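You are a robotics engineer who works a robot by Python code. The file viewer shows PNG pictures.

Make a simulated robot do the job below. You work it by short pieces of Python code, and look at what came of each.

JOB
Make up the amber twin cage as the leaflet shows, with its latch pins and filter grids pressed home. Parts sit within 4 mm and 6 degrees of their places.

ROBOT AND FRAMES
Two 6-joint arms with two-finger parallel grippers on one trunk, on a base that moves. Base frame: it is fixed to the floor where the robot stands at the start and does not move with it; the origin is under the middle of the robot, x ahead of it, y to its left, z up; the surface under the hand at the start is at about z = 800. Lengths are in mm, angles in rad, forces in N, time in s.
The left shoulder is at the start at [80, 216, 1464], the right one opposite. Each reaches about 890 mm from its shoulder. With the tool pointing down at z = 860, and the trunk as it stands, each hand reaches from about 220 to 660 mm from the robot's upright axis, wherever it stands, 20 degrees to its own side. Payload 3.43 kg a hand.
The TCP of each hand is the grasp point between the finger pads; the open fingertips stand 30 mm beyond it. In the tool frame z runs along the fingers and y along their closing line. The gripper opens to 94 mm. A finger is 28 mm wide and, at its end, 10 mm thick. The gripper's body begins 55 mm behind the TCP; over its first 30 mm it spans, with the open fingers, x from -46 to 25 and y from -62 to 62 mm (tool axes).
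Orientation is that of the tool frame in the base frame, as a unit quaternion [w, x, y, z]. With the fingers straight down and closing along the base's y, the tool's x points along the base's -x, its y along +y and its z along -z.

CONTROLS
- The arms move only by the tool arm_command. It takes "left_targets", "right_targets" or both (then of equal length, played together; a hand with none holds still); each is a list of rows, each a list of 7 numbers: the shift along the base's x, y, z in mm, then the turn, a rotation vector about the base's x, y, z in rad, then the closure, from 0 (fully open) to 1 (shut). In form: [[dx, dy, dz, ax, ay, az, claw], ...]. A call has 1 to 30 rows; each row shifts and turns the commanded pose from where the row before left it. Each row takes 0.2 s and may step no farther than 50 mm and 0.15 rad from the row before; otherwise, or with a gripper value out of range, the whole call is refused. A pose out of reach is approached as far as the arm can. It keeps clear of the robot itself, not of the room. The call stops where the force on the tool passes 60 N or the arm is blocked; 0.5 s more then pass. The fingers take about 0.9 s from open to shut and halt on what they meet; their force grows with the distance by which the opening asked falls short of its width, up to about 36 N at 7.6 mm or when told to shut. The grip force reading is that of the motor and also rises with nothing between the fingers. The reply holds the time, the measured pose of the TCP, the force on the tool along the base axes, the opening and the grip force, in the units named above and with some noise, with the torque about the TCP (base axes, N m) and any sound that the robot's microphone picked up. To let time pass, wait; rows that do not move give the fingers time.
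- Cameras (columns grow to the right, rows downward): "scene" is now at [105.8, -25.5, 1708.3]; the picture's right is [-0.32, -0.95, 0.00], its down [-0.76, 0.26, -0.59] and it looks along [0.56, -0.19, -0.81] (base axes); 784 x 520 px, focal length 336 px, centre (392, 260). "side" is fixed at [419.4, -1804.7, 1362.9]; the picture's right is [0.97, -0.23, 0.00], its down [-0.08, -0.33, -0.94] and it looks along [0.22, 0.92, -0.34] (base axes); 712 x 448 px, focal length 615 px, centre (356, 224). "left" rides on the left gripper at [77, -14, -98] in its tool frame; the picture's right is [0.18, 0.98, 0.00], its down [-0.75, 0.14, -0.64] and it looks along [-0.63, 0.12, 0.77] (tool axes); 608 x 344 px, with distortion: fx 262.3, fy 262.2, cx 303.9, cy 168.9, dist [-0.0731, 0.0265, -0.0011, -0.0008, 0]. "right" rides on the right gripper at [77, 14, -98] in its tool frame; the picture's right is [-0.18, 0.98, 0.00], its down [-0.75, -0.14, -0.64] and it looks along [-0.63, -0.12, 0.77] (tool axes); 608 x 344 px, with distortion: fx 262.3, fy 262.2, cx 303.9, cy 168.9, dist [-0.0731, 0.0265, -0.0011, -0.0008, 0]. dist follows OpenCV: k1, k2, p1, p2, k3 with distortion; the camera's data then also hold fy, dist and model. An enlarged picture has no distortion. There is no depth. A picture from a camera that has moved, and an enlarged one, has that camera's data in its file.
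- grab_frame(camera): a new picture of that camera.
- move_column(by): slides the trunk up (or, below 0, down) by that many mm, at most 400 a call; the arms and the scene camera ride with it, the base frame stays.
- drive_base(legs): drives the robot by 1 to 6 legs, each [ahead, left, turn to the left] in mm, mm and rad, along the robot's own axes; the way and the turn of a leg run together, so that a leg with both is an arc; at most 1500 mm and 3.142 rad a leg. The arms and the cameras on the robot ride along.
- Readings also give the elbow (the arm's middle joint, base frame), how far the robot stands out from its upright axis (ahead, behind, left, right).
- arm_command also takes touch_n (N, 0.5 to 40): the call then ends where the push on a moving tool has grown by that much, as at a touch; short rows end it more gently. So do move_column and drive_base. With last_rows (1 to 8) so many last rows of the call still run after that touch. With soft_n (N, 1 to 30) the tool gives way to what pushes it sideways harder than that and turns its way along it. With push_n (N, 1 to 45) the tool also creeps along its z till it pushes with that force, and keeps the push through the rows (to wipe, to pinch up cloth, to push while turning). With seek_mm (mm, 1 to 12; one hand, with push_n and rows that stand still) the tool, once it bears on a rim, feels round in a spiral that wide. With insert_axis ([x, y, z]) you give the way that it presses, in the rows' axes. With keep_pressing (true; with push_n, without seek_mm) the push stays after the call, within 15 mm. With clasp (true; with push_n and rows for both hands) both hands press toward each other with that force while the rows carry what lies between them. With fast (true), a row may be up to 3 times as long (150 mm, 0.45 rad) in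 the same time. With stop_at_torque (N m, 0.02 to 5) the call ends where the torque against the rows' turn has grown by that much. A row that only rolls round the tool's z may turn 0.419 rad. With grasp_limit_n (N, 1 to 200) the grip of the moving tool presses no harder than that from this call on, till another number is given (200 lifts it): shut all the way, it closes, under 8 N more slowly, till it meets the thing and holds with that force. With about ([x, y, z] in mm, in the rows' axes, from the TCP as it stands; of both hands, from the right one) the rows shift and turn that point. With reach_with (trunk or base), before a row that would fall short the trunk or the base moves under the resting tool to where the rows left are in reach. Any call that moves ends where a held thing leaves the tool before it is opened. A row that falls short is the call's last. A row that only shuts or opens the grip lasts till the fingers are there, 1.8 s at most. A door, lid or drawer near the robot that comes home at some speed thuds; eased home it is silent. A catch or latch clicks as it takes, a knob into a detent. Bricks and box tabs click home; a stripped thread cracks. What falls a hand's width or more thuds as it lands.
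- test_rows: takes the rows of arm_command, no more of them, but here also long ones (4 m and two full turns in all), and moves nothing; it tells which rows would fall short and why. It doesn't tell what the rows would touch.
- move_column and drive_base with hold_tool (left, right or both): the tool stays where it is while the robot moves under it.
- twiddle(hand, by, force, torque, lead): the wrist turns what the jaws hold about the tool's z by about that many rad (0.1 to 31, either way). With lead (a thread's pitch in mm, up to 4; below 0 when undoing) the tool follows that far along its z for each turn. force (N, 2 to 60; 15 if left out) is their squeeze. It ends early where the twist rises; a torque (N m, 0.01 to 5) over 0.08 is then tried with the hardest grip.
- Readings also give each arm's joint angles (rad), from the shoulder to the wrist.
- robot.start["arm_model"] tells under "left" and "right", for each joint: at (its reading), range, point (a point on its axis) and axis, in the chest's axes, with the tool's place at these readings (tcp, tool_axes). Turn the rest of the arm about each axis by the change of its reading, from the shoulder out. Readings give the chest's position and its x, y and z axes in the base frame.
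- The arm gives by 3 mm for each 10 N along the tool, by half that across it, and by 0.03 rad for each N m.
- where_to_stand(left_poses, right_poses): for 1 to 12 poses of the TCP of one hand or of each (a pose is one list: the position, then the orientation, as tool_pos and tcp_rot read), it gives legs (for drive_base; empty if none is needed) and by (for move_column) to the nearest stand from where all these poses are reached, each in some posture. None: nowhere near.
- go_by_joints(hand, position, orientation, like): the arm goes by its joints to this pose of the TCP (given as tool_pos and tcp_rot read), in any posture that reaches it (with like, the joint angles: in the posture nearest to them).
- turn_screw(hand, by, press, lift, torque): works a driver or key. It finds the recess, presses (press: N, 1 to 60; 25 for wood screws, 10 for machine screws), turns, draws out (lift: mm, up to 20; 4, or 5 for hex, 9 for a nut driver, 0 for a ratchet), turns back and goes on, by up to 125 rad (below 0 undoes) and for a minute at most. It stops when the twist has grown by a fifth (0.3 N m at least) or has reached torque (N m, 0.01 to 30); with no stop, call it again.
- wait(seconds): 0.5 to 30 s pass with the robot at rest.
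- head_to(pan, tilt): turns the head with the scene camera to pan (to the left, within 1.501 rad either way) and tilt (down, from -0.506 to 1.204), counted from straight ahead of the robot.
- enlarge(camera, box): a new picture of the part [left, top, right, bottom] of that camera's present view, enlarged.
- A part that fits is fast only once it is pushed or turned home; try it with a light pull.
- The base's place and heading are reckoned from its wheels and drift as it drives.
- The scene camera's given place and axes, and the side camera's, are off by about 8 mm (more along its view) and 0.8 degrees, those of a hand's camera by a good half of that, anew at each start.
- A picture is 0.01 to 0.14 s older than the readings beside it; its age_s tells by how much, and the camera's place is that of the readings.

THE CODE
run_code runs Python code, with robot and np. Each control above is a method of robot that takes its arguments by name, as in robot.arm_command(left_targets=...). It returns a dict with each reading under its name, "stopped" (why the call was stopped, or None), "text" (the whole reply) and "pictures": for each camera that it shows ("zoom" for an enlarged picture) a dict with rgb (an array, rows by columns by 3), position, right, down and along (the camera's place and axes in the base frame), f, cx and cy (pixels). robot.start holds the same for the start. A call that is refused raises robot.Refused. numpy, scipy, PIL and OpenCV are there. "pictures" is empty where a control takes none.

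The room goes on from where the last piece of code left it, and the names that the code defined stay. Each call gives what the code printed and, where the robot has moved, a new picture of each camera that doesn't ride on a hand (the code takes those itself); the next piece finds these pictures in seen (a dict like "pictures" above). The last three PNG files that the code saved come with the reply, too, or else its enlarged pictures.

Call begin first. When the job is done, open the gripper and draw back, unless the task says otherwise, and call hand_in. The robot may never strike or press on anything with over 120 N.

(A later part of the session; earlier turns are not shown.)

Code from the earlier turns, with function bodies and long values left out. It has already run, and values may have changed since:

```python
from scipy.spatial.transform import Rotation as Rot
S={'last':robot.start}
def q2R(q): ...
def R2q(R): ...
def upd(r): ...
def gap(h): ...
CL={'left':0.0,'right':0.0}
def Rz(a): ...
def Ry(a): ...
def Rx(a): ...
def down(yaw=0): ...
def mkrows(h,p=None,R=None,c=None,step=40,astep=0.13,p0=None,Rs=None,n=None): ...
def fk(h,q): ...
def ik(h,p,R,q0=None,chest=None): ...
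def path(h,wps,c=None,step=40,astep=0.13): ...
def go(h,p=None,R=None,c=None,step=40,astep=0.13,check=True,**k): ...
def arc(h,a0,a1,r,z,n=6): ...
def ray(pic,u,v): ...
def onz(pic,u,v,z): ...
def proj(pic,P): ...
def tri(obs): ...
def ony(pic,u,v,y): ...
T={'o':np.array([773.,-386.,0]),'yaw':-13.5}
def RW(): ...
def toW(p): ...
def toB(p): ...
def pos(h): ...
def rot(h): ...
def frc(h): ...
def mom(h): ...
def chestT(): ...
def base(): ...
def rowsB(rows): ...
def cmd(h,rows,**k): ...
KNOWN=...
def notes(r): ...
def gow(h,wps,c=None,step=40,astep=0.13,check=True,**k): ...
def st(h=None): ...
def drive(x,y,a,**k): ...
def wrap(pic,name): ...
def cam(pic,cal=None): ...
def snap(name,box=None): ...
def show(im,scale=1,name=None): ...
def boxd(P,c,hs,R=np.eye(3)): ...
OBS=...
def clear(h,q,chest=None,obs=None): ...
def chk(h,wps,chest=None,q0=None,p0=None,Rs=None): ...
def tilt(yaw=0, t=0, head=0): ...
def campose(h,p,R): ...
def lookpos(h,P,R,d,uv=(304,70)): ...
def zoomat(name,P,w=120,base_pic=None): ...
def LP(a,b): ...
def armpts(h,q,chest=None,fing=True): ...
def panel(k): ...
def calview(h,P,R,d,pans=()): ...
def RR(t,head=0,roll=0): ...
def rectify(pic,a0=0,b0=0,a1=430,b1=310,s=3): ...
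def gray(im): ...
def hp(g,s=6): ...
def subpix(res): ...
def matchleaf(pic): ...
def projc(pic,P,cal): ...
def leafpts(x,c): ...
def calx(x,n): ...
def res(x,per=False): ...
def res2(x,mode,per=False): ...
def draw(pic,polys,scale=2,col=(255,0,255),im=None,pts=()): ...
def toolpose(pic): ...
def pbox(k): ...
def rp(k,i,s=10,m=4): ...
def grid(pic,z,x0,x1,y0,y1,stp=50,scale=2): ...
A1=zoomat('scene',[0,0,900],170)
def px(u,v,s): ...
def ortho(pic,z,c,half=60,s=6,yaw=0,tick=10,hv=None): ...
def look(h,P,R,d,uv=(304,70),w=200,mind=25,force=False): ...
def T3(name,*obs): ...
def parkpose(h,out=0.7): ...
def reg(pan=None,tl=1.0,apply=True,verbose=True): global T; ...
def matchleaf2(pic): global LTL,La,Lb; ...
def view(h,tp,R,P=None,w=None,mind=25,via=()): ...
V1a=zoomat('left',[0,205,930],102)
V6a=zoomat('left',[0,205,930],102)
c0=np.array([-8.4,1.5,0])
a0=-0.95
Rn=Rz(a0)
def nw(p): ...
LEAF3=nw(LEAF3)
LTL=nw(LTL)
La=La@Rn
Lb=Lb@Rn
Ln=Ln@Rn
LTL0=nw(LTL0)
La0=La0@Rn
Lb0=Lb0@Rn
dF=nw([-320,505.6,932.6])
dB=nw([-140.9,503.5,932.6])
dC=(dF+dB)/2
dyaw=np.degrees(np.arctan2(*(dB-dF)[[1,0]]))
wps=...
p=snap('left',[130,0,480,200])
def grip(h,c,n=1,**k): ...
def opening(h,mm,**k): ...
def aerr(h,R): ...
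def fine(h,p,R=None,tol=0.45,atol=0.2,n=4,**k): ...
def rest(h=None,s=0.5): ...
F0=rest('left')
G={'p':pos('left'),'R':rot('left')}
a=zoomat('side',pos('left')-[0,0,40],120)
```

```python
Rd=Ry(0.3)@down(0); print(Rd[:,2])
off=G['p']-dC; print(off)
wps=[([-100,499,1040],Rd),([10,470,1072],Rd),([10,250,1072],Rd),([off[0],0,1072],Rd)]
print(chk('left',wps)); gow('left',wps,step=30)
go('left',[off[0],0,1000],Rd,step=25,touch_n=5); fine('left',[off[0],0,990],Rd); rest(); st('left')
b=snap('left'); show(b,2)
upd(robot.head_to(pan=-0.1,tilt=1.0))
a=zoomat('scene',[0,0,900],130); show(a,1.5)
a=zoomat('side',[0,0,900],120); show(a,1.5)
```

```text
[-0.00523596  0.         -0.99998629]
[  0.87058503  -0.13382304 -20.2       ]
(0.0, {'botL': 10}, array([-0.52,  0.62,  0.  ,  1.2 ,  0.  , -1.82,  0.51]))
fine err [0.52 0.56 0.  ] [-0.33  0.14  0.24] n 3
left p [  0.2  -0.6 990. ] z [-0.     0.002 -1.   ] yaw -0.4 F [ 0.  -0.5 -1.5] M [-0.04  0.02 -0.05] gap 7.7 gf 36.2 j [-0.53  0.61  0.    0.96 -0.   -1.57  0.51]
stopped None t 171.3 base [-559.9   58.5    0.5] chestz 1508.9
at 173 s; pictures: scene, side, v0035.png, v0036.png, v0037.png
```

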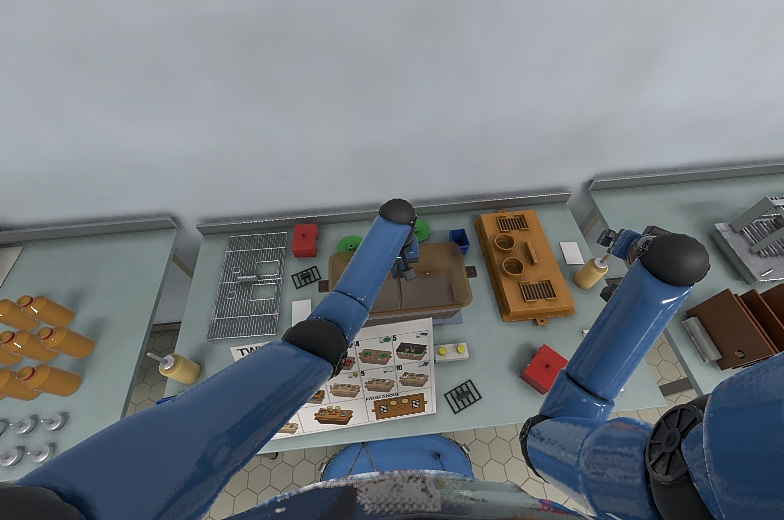

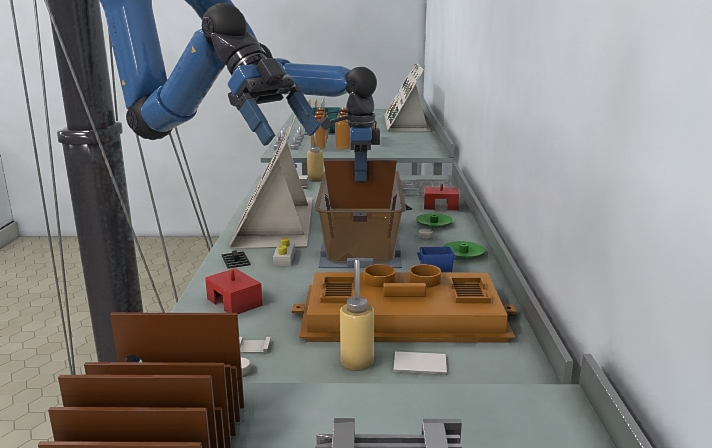

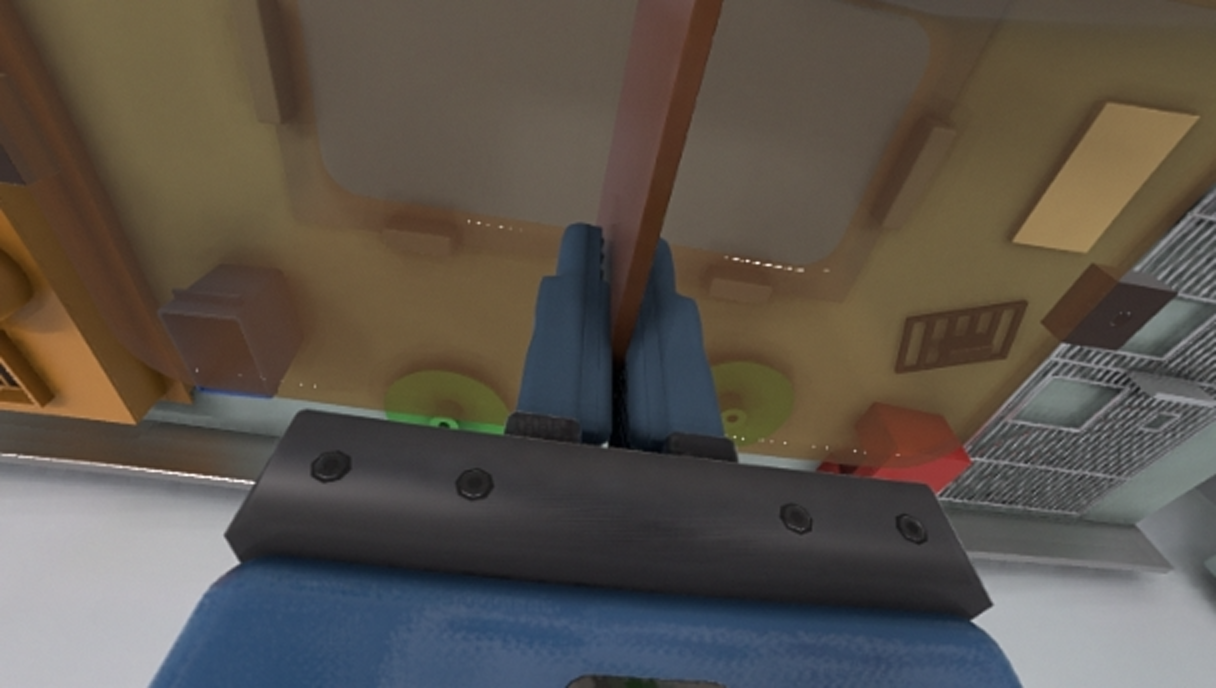

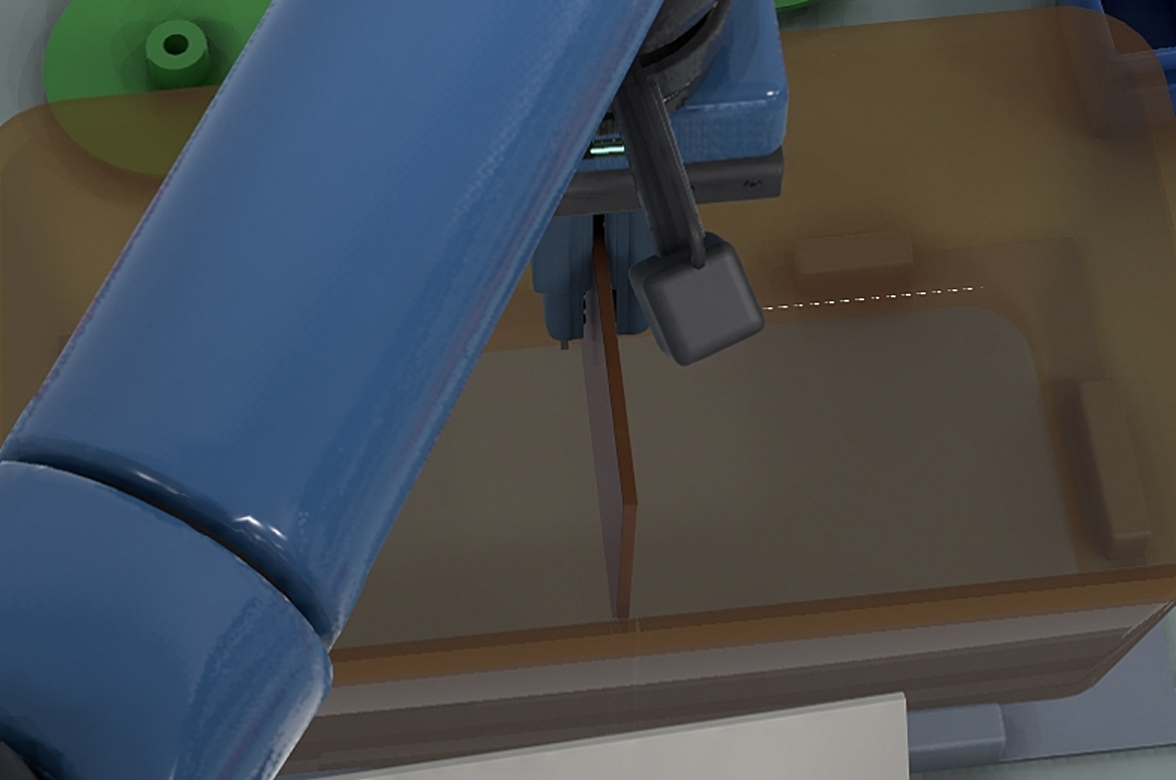

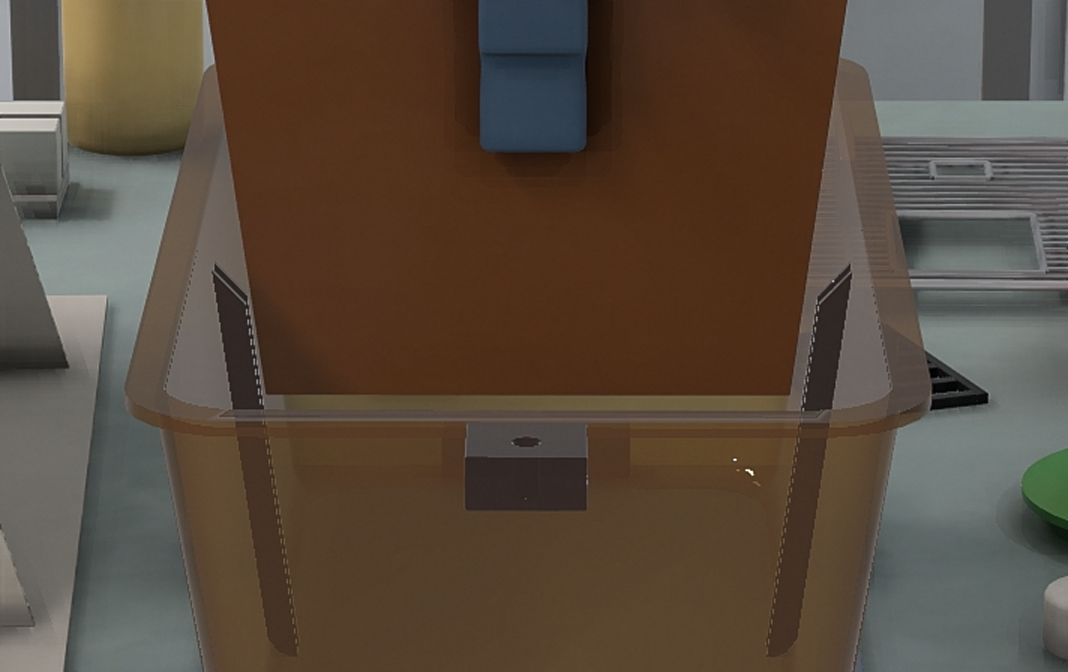

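```python
def rel(h,d,rv=(0,0,0),n=1,c=None,**k):
    c=CL[h] if c is None else c
    return cmd(h,[[*(np.array(d,float)/n),*(np.radians(rv)/n),c]]*n,**k)
rel('left',[1.5,0.6,0],[-0.1,0,0.35]); F0=rest('left'); st('left')
rel('left',[0,0,-30],n=10,touch_n=4); rest(); st('left')
a=zoomat('side',[0,0,900],120); show(a,1.5)
```

```text
left p [  1.7  -0.7 989.9] z [-0.001 -0.004 -1.   ] yaw 0.2 F [-0.3  0.  -1.3] M [ 0.    0.02 -0.01] gap 7.7 gf 36.2 j [-0.52  0.61  0.    0.96  0.   -1.57  0.52]
stopped None t 173.6 base [-559.9   58.5    0.5] chestz 1508.9
left p [  2.    0.2 959.7] z [-0.003 -0.004 -1.   ] yaw 0.2 F [-0.8  0.5 -1.2] M [0.02 0.05 0.03] gap 7.7 gf 36.0 j [-0.52  0.63  0.    0.82  0.   -1.46  0.52]
stopped None t 176.4 base [-559.9   58.5    0.5] chestz 1508.9
at 176 s; pictures: scene, side, v0038.png
```

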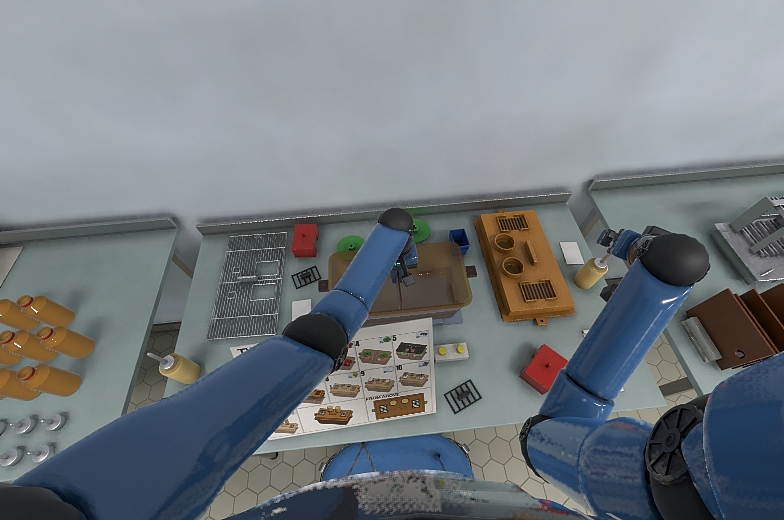

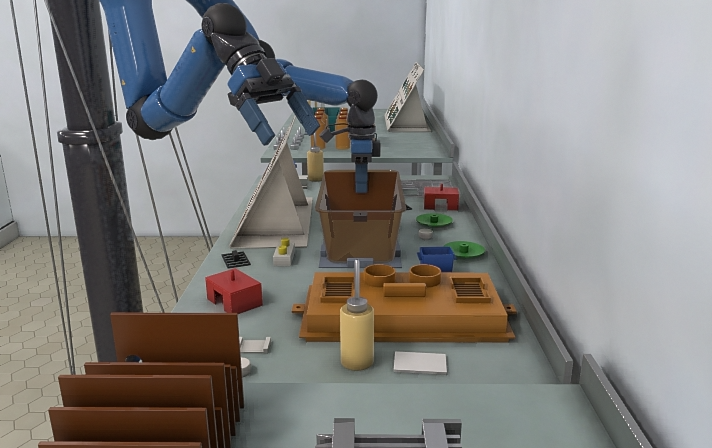

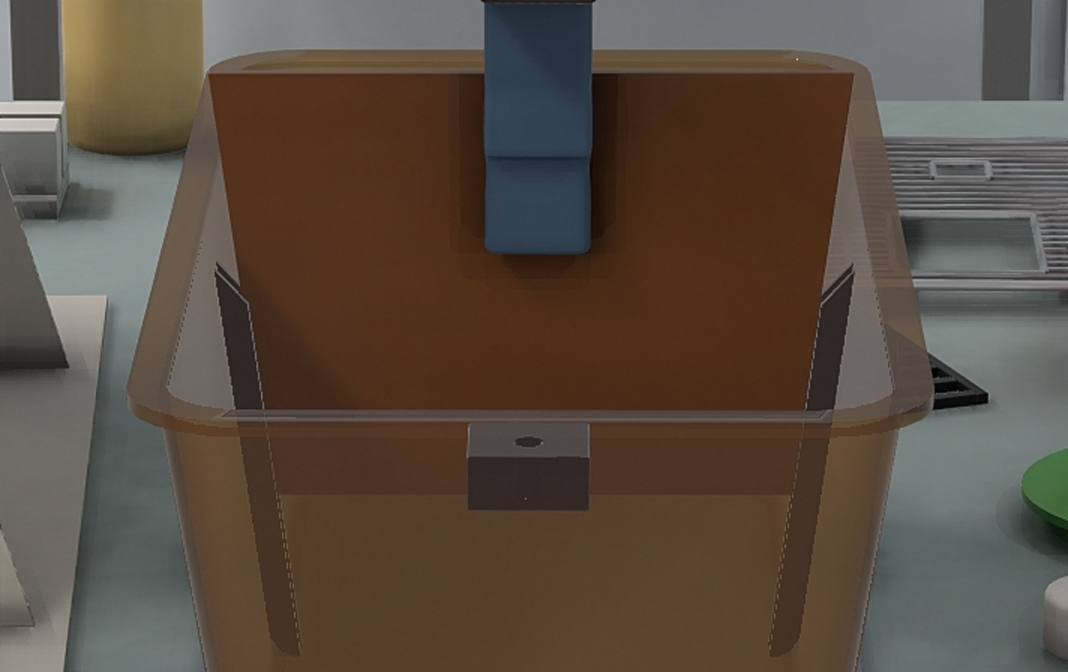

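```python
rel('left',[0,0,-25],n=8,touch_n=5); rest(); st('left')
a=zoomat('side',[0,0,900],120); show(a,1.5)
if not S['last']['stopped'] and abs(frc('left')[2])<4:
    rel('left',[0,0,-28],n=14,touch_n=5); rest(); st('left')
    a=zoomat('side',[0,0,900],120); show(a,1.5)
```

```text
STOP stopped in row 8 (left hand): the force on the tool changed by as much as was asked; the commanded pose now lies on the row's line, as far along as the tool got
  >> stopped in row 8 (left hand): the force on the tool changed by as much as was asked; the commanded pose now lies on the row's line, as far along as the tool got
left p [ -0.4   0.2 940.9] z [-0.003 -0.004 -1.   ] yaw 0.2 F [-4.7 -0.7 -0.4] M [-0.05  0.04 -0.03] gap 7.7 gf 35.9 j [-0.52  0.66  0.    0.71  0.01 -1.37  0.51]
stopped None t 178.9 base [-560.    58.5    0.5] chestz 1509.3
STOP stopped in row 5 (left hand): the force on the tool changed by as much as was asked; the commanded pose now lies on the row's line, as far along as the tool got
  >> stopped in row 5 (left hand): the force on the tool changed by as much as was asked; the commanded pose now lies on the row's line, as far along as the tool got
left p [ -0.1   1.  934.7] z [-0.001 -0.004 -1.   ] yaw 0.2 F [-5.  -1.4  0.4] M [-0.01  0.04  0.11] gap 7.7 gf 36.5 j [-0.52  0.66  0.    0.68  0.01 -1.35  0.52]
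stopped None t 181.1 base [-559.9   58.5    0.5] chestz 1509.2
at 181 s; pictures: scene, side, v0039.png, v0040.png
```

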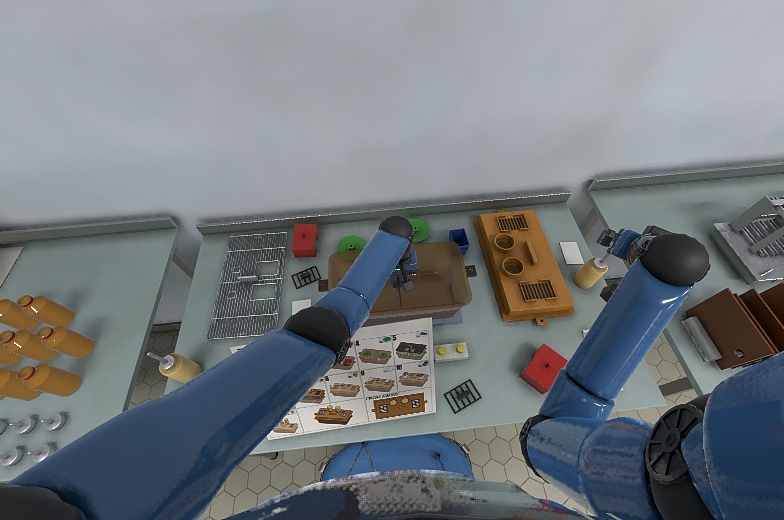

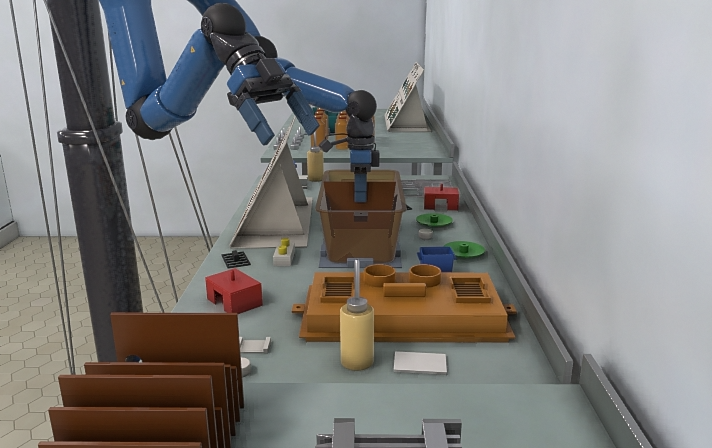

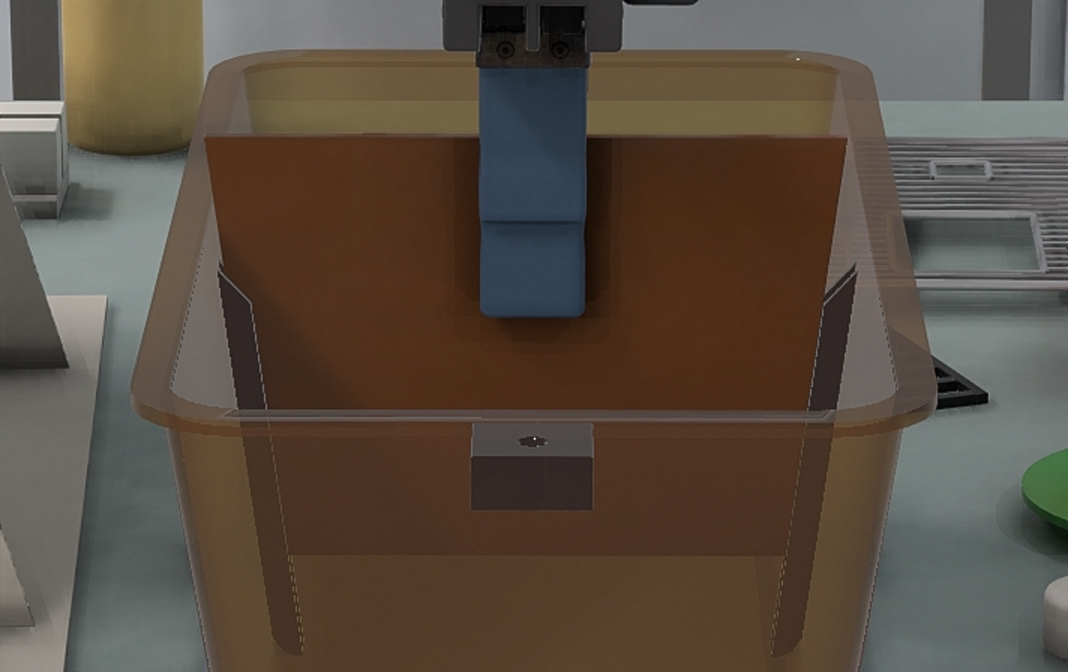

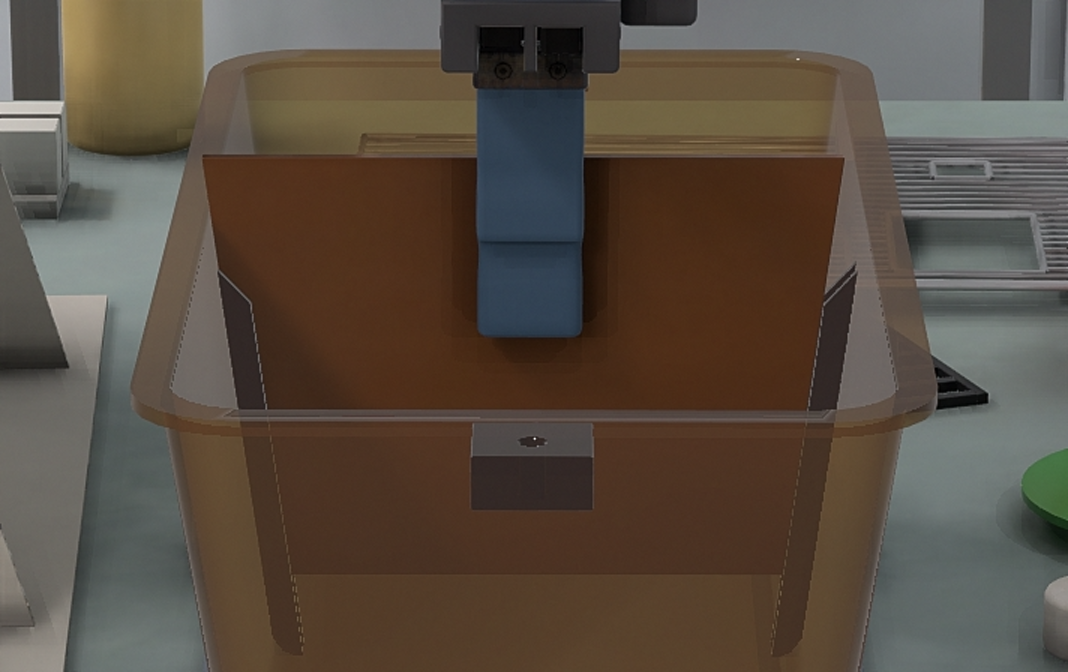

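```python
for i in range(3):
    rel('left',[0,-0.8,0],[0,0,-0.15]); rest(); st('left')
    if frc('left')[0]>-1.5: break
a=zoomat('side',[0,0,900],120); show(a,1.5)
```

```text
left p [ -0.1   0.9 934.7] z [-0.001 -0.004 -1.   ] yaw 0.2 F [-5.1  1.5  1.9] M [0.01 0.05 0.08] gap 7.7 gf 36.2 j [-0.52  0.67  0.    0.68  0.01 -1.35  0.52]
stopped None t 181.8 base [-559.9   58.5    0.5] chestz 1509.2
left p [ -0.3   0.6 934.6] z [-0.001 -0.004 -1.   ] yaw 0.1 F [-4.6  1.3  0.9] M [0.04 0.2  0.17] gap 7.7 gf 36.5 j [-0.52  0.67  0.    0.68  0.   -1.35  0.52]
stopped None t 182.8 base [-559.9   58.5    0.5] chestz 1507.8
left p [  0.1   0.7 934.5] z [-0.002  0.002 -1.   ] yaw -0.0 F [-3.6  3.   1.6] M [0.09 0.21 0.18] gap 7.7 gf 35.7 j [-0.53  0.67  0.    0.67  0.   -1.35  0.52]
stopped None t 183.7 base [-559.9   58.5    0.5] chestz 1507.8
at 184 s; pictures: scene, side, v0041.png
```

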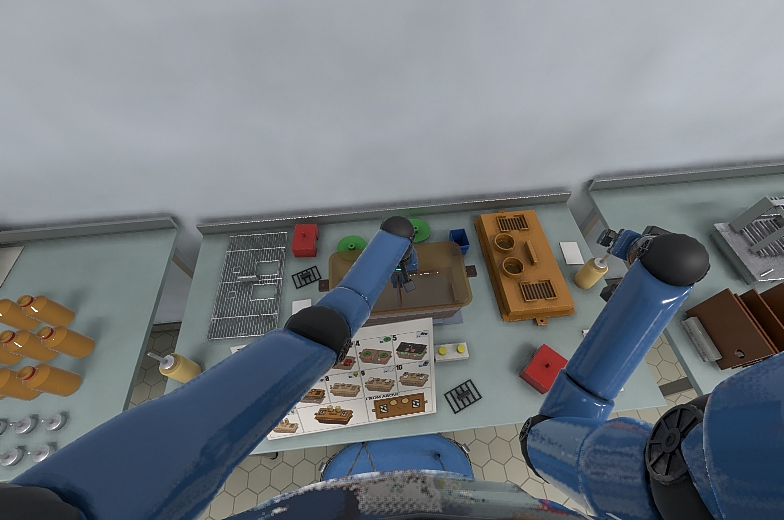

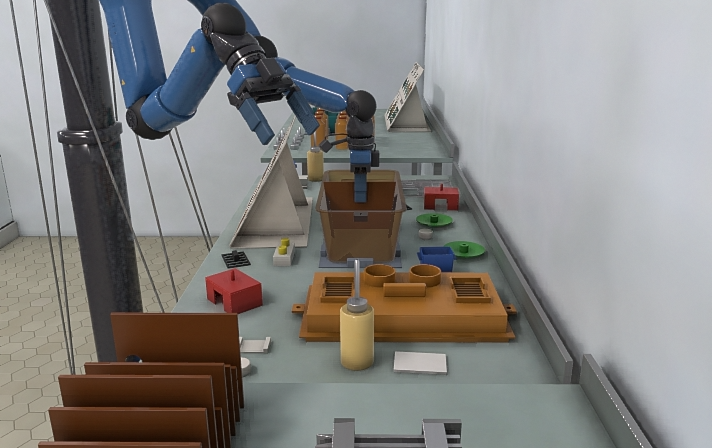

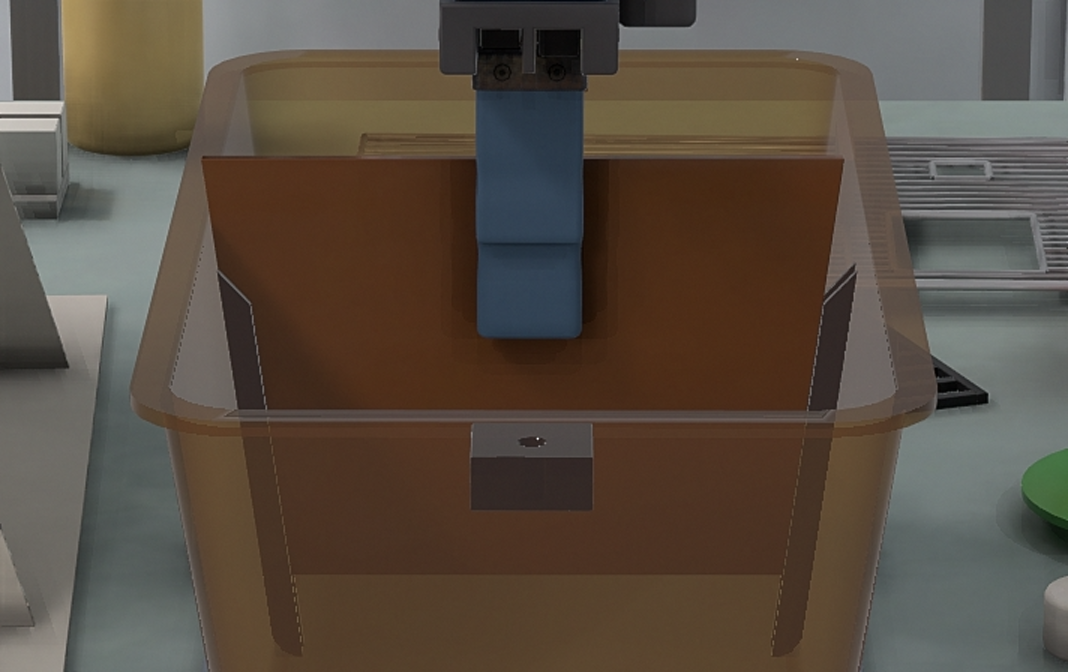

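```python
rel('left',[0,1.2,14],[0,0,0.2],n=3); rest(); st('left')
def campts(h,tp,R): return campose(h,tp,R)[0]
Rr=tilt(90,12,50)
for tp in ([90,-150,1075],[110,-140,1075]):
    print(tp,chk('right',[([-60,-330,1130],tilt(30,20,20)),(tp,Rr)]),campts('right',tp,Rr))
```

```text
left p [  1.7  -0.1 948.8] z [ 0.005 -0.005 -1.   ] yaw -0.4 F [-0.5 -0.  -1.6] M [0.01 0.04 0.02] gap 7.7 gf 36.2 j [-0.52  0.64  0.    0.77  0.   -1.41  0.51]
stopped None t 185.3 base [-559.9   58.5    0.5] chestz 1508.4
[90, -150, 1075] (0.0, {}, array([ 0.06,  0.56,  0.  ,  1.29,  0.17, -1.72, -1.58])) [  63.8579205  -241.47036686 1156.7237032 ]
[110, -140, 1075] (0.0, {}, array([ 0.04,  0.63,  0.  ,  1.18,  0.16, -1.68, -1.57])) [  83.8579205  -231.47036686 1156.7237032 ]
at 185 s; pictures: scene, side
```

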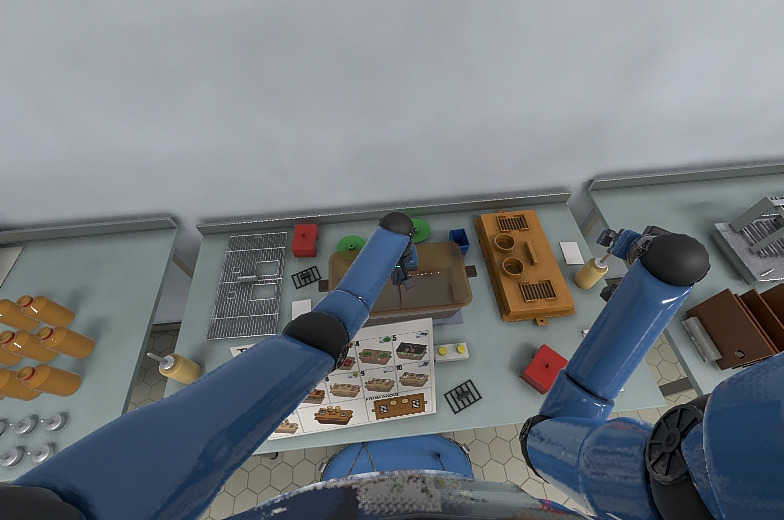

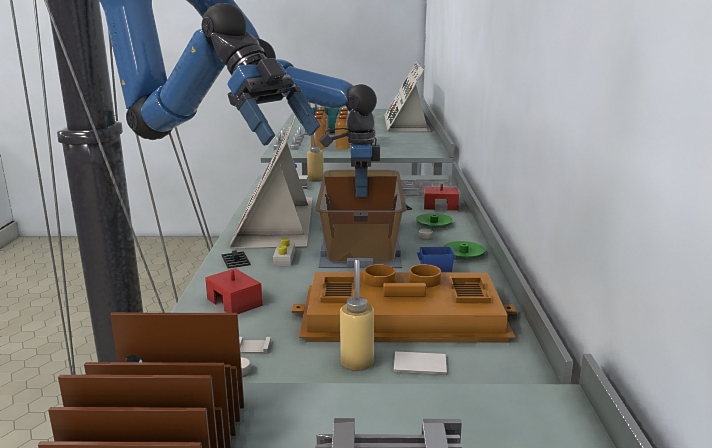

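```python
Rr=tilt(-90,25,90); tp=[130,-95,1085]
wps=[([-40,-330,1140],tilt(-60,20,0)),([110,-220,1110],tilt(-90,18,60)),(tp,Rr)]
print(chk('right',wps),campts('right',tp,Rr))
gow('right',wps); rest()
b=snap('right'); z=zoomat('right',[85,0,915],102,b); show(b,1.5); show(z,2); st()
```

```text
(0.0, {}, array([ 0.05,  0.81,  0.  ,  0.83,  0.44, -1.65,  1.56])) [ 144.          -66.63089005 1206.35976928]
left p [  1.8  -0.1 948.7] z [ 0.003 -0.006 -1.   ] yaw -0.4 F [-0.   0.5 -0.6] M [-0.01  0.02  0.05] gap 7.7 gf 35.7 j [-0.52  0.64  0.    0.77  0.   -1.41  0.51]
right p [ 131.8  -94.9 1085.7] z [ 0.003  0.424 -0.906] yaw -89.8 F [ 0.2  0.6 -0.3] M [-0.    0.01  0.02] gap 93.8 gf 0.1 j [ 0.05  0.82  0.    0.82  0.44 -1.65  1.56]
stopped None t 190.1 base [-559.9   58.5    0.5] chestz 1508.4
at 190 s; pictures: scene, side, v0042.png, v0043.png
```

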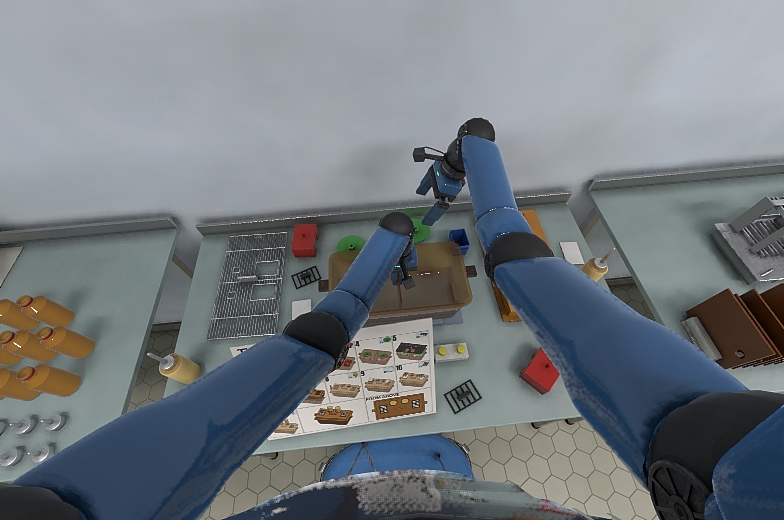

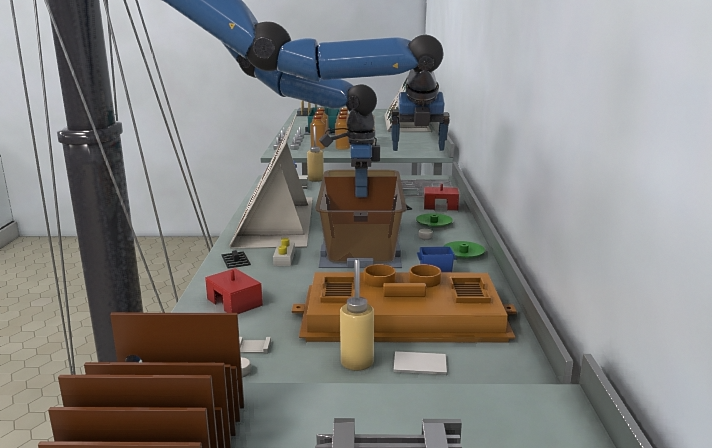

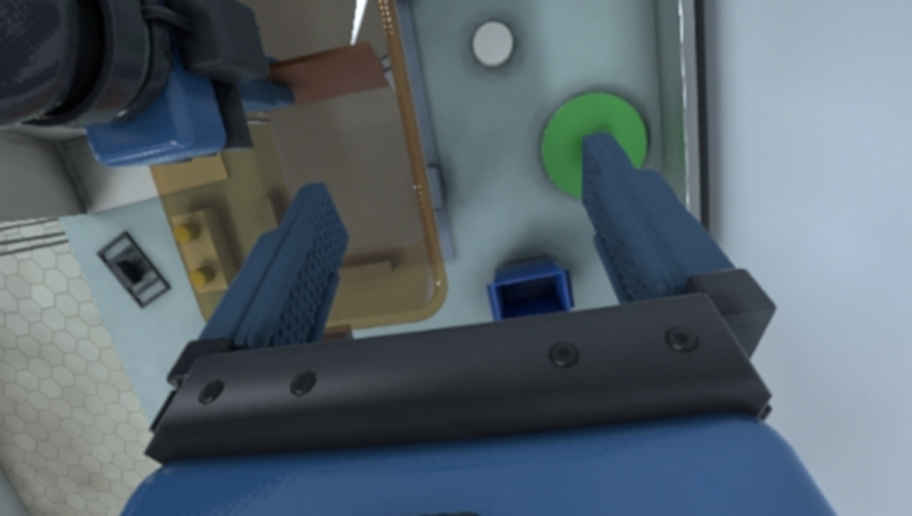

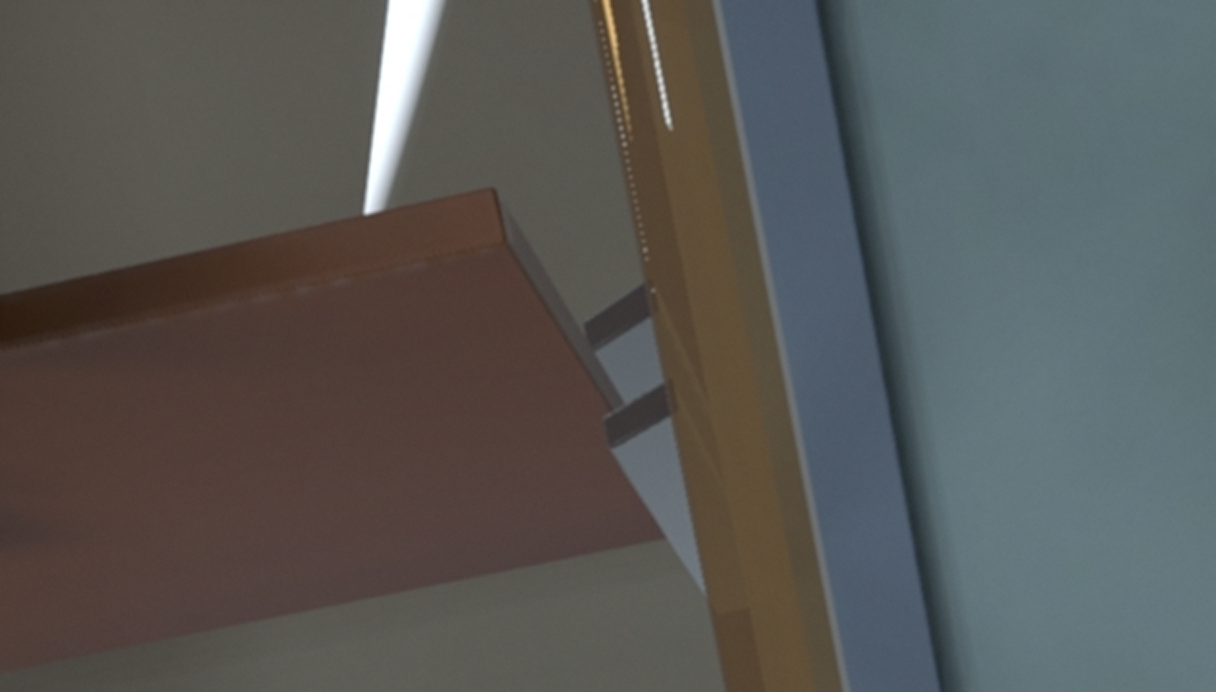

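```python
rel('left',[1.2,0,0],[0,0.3,0]); rest(); st('left')
for i in range(5):
    r=rel('left',[0,0,-8],n=4,touch_n=5); rest(); st('left')
    if r['stopped'] or abs(frc('left')[0])>3: break
z=zoomat('right',[85,0,915],102); show(z,2); a=zoomat('side',[0,0,900],120); show(a,1.5)
```

```text
left p [  2.7   0.5 948.8] z [-0.003 -0.006 -1.   ] yaw -0.2 F [ 0.3  1.  -1. ] M [0.02 0.03 0.01] gap 7.7 gf 36.0 j [-0.52  0.66  0.    0.74  0.01 -1.4   0.51]
stopped None t 191.1 base [-559.9   58.5    0.5] chestz 1508.4
left p [  3.2  -0.4 940.9] z [-0.003 -0.006 -1.   ] yaw -0.1 F [ 0.1 -0.3 -1.9] M [-0.    0.01  0.03] gap 7.7 gf 36.1 j [-0.52  0.67  0.    0.7   0.01 -1.37  0.51]
stopped None t 192.8 base [-559.9   58.5    0.5] chestz 1508.4
left p [  3.9  -0.3 933.6] z [-0.003 -0.006 -1.   ] yaw -0.1 F [-0.5  0.3 -0.7] M [0.01 0.01 0.03] gap 7.7 gf 36.0 j [-0.52  0.69  0.    0.63  0.01 -1.32  0.51]
stopped None t 194.6 base [-559.9   58.5    0.5] chestz 1508.4
left p [  3.3  -0.8 924.3] z [-0.003 -0.006 -1.   ] yaw -0.1 F [ 0.6  0.6 -1.1] M [ 0.   -0.02  0.  ] gap 7.7 gf 35.1 j [-0.52  0.71  0.    0.56  0.01 -1.28  0.51]
stopped None t 196.3 base [-559.9   58.5    0.5] chestz 1508.4
left p [  3.4   0.5 916.9] z [-0.003 -0.006 -1.   ] yaw -0.1 F [ 0.9 -0.1 -0.1] M [ 0.01 -0.03 -0.02] gap 7.7 gf 35.2 j [-0.52  0.74  0.    0.48  0.01 -1.22  0.51]
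stopped None t 198.2 base [-559.9   58.5    0.5] chestz 1508.4
STOP stopped in row 4 (left hand): the force on the tool changed by as much as was asked; the commanded pose now lies on the row's line, as far along as the tool got
  >> stopped in row 4 (left hand): the force on the tool changed by as much as was asked; the commanded pose now lies on the row's line, as far along as the tool got
left p [  3.7  -0.8 912.1] z [-0.001 -0.006 -1.   ] yaw -0.2 F [ 1.2 -0.2  2. ] M [-0.04 -0.11 -0.01] gap 7.7 gf 36.4 j [-0.52  0.78  0.    0.39  0.01 -1.16  0.5 ]
stopped None t 200.3 base [-559.9   58.5    0.5] chestz 1508.5
at 200 s; pictures: scene, side, v0044.png, v0045.png
```

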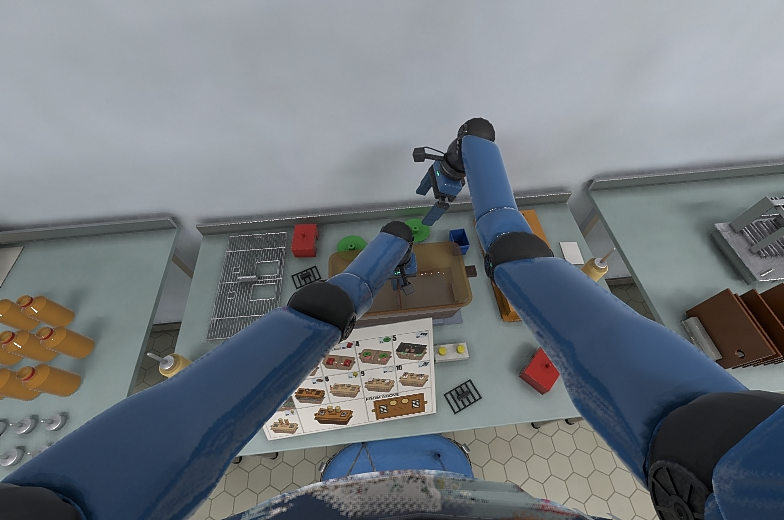

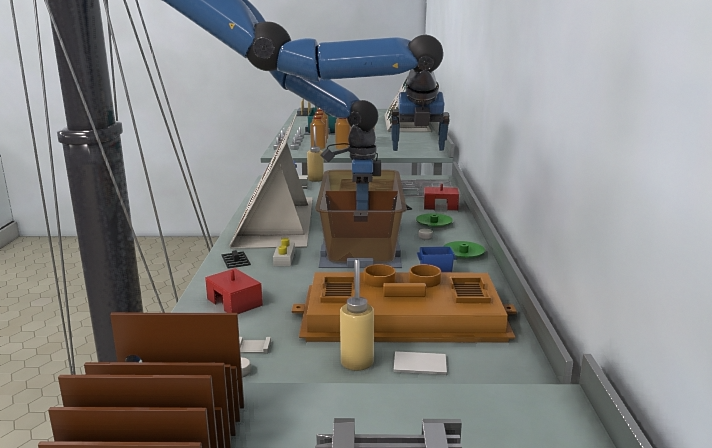

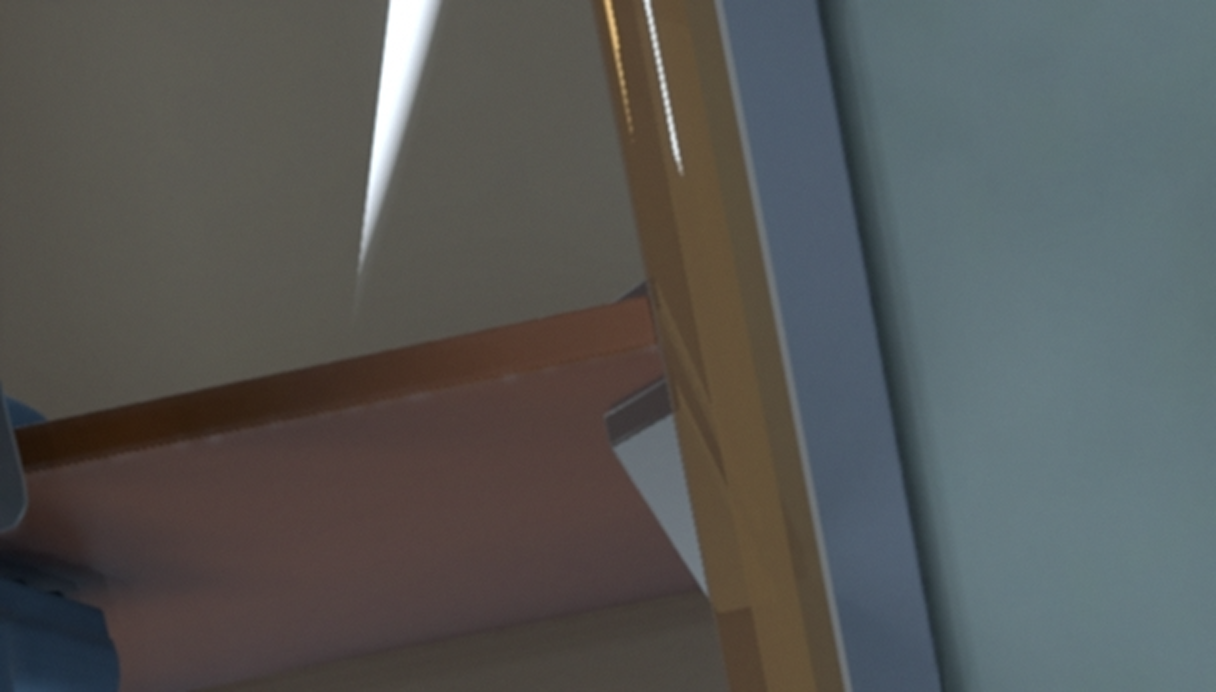

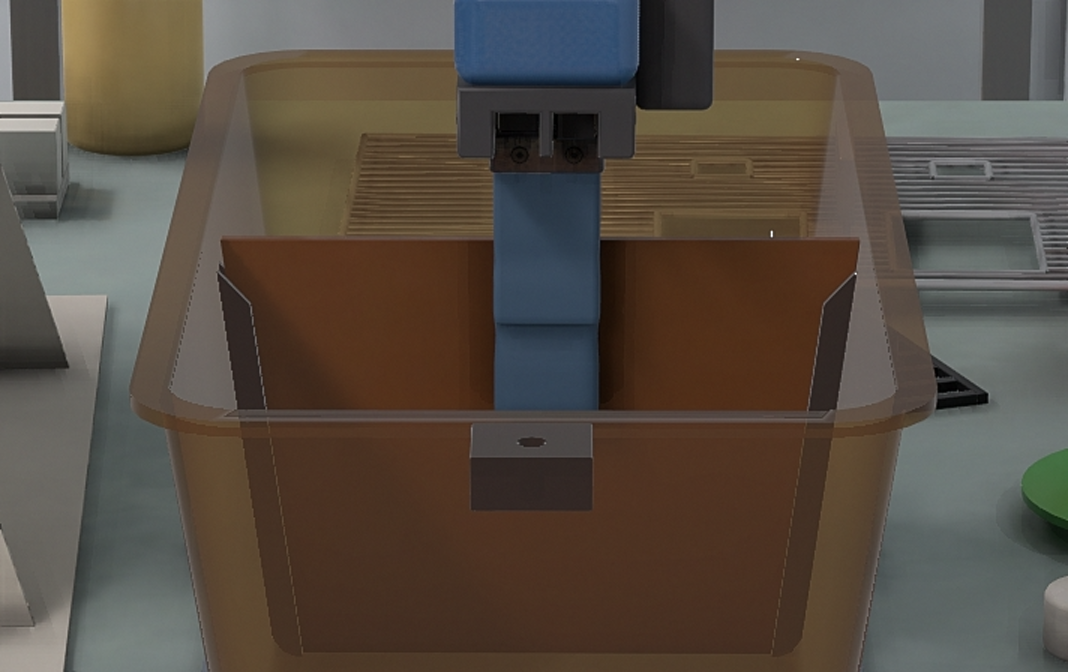

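```python
def cmd(h,rows,**k):
    r=None; rows=rowsB(rows)
    for kk in ['insert_axis','about']:
        if kk in k: k[kk]=[float(x) for x in RW()@np.array(k[kk],float)]
    for i in range(0,len(rows),30):
        r=upd(robot.arm_command(**{h+'_targets':rows[i:i+30]},**k))
        CL[h]=rows[min(i+29,len(rows)-1)][6]
        if 'out of reach' in r['text']: print('SHORT:',[l for l in r['text'].split('\n') if 'out of reach' in l]); break
        if r['stopped']: break
    notes(r)
    return r
def notes(r):
    for l in r['text'].split('\n'):
        if l and not l.startswith(KNOWN): print('  >>',l.replace('the commanded pose now lies on the row\'s line, as far along as the tool got',''))
opening('left',30); rel('left',[0,0,90],n=4); 
wps=[([0,100,1075],down(0)),([-20,330,1120],tilt(0,15))]
gow('left',wps); go('left',*parkpose('left'))
opening('left',94)
z=zoomat('right',[85,0,915],102)
a=zoomat('scene',[0,0,900],175); show(a,1.5)
print(proj(a,[[0,203,938],[0,-203,938]])*1.5)
st()
```

```text
[[  85.26280228  396.1815656 ]
 [1087.98060554  299.05970014]]
left p [-135.6  571.8 1183.8] z [ 0.512  0.449 -0.732] yaw 41.2 F [-0.1  0.2 -0.2] M [ 0.    0.03 -0.01] gap 94.0 gf 0.0 j [ 0.7   0.05  0.    2.25 -0.   -1.56  0.01]
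right p [ 131.6  -94.8 1085.9] z [ 0.003  0.424 -0.906] yaw -89.8 F [ 0.1 -0.6  0.2] M [0.04 0.02 0.  ] gap 93.8 gf 0.1 j [ 0.05  0.82  0.    0.82  0.44 -1.65  1.56]
stopped None t 208.7 base [-559.9   58.5    0.5] chestz 1508.2
at 209 s; pictures: scene, side, v0046.png
```

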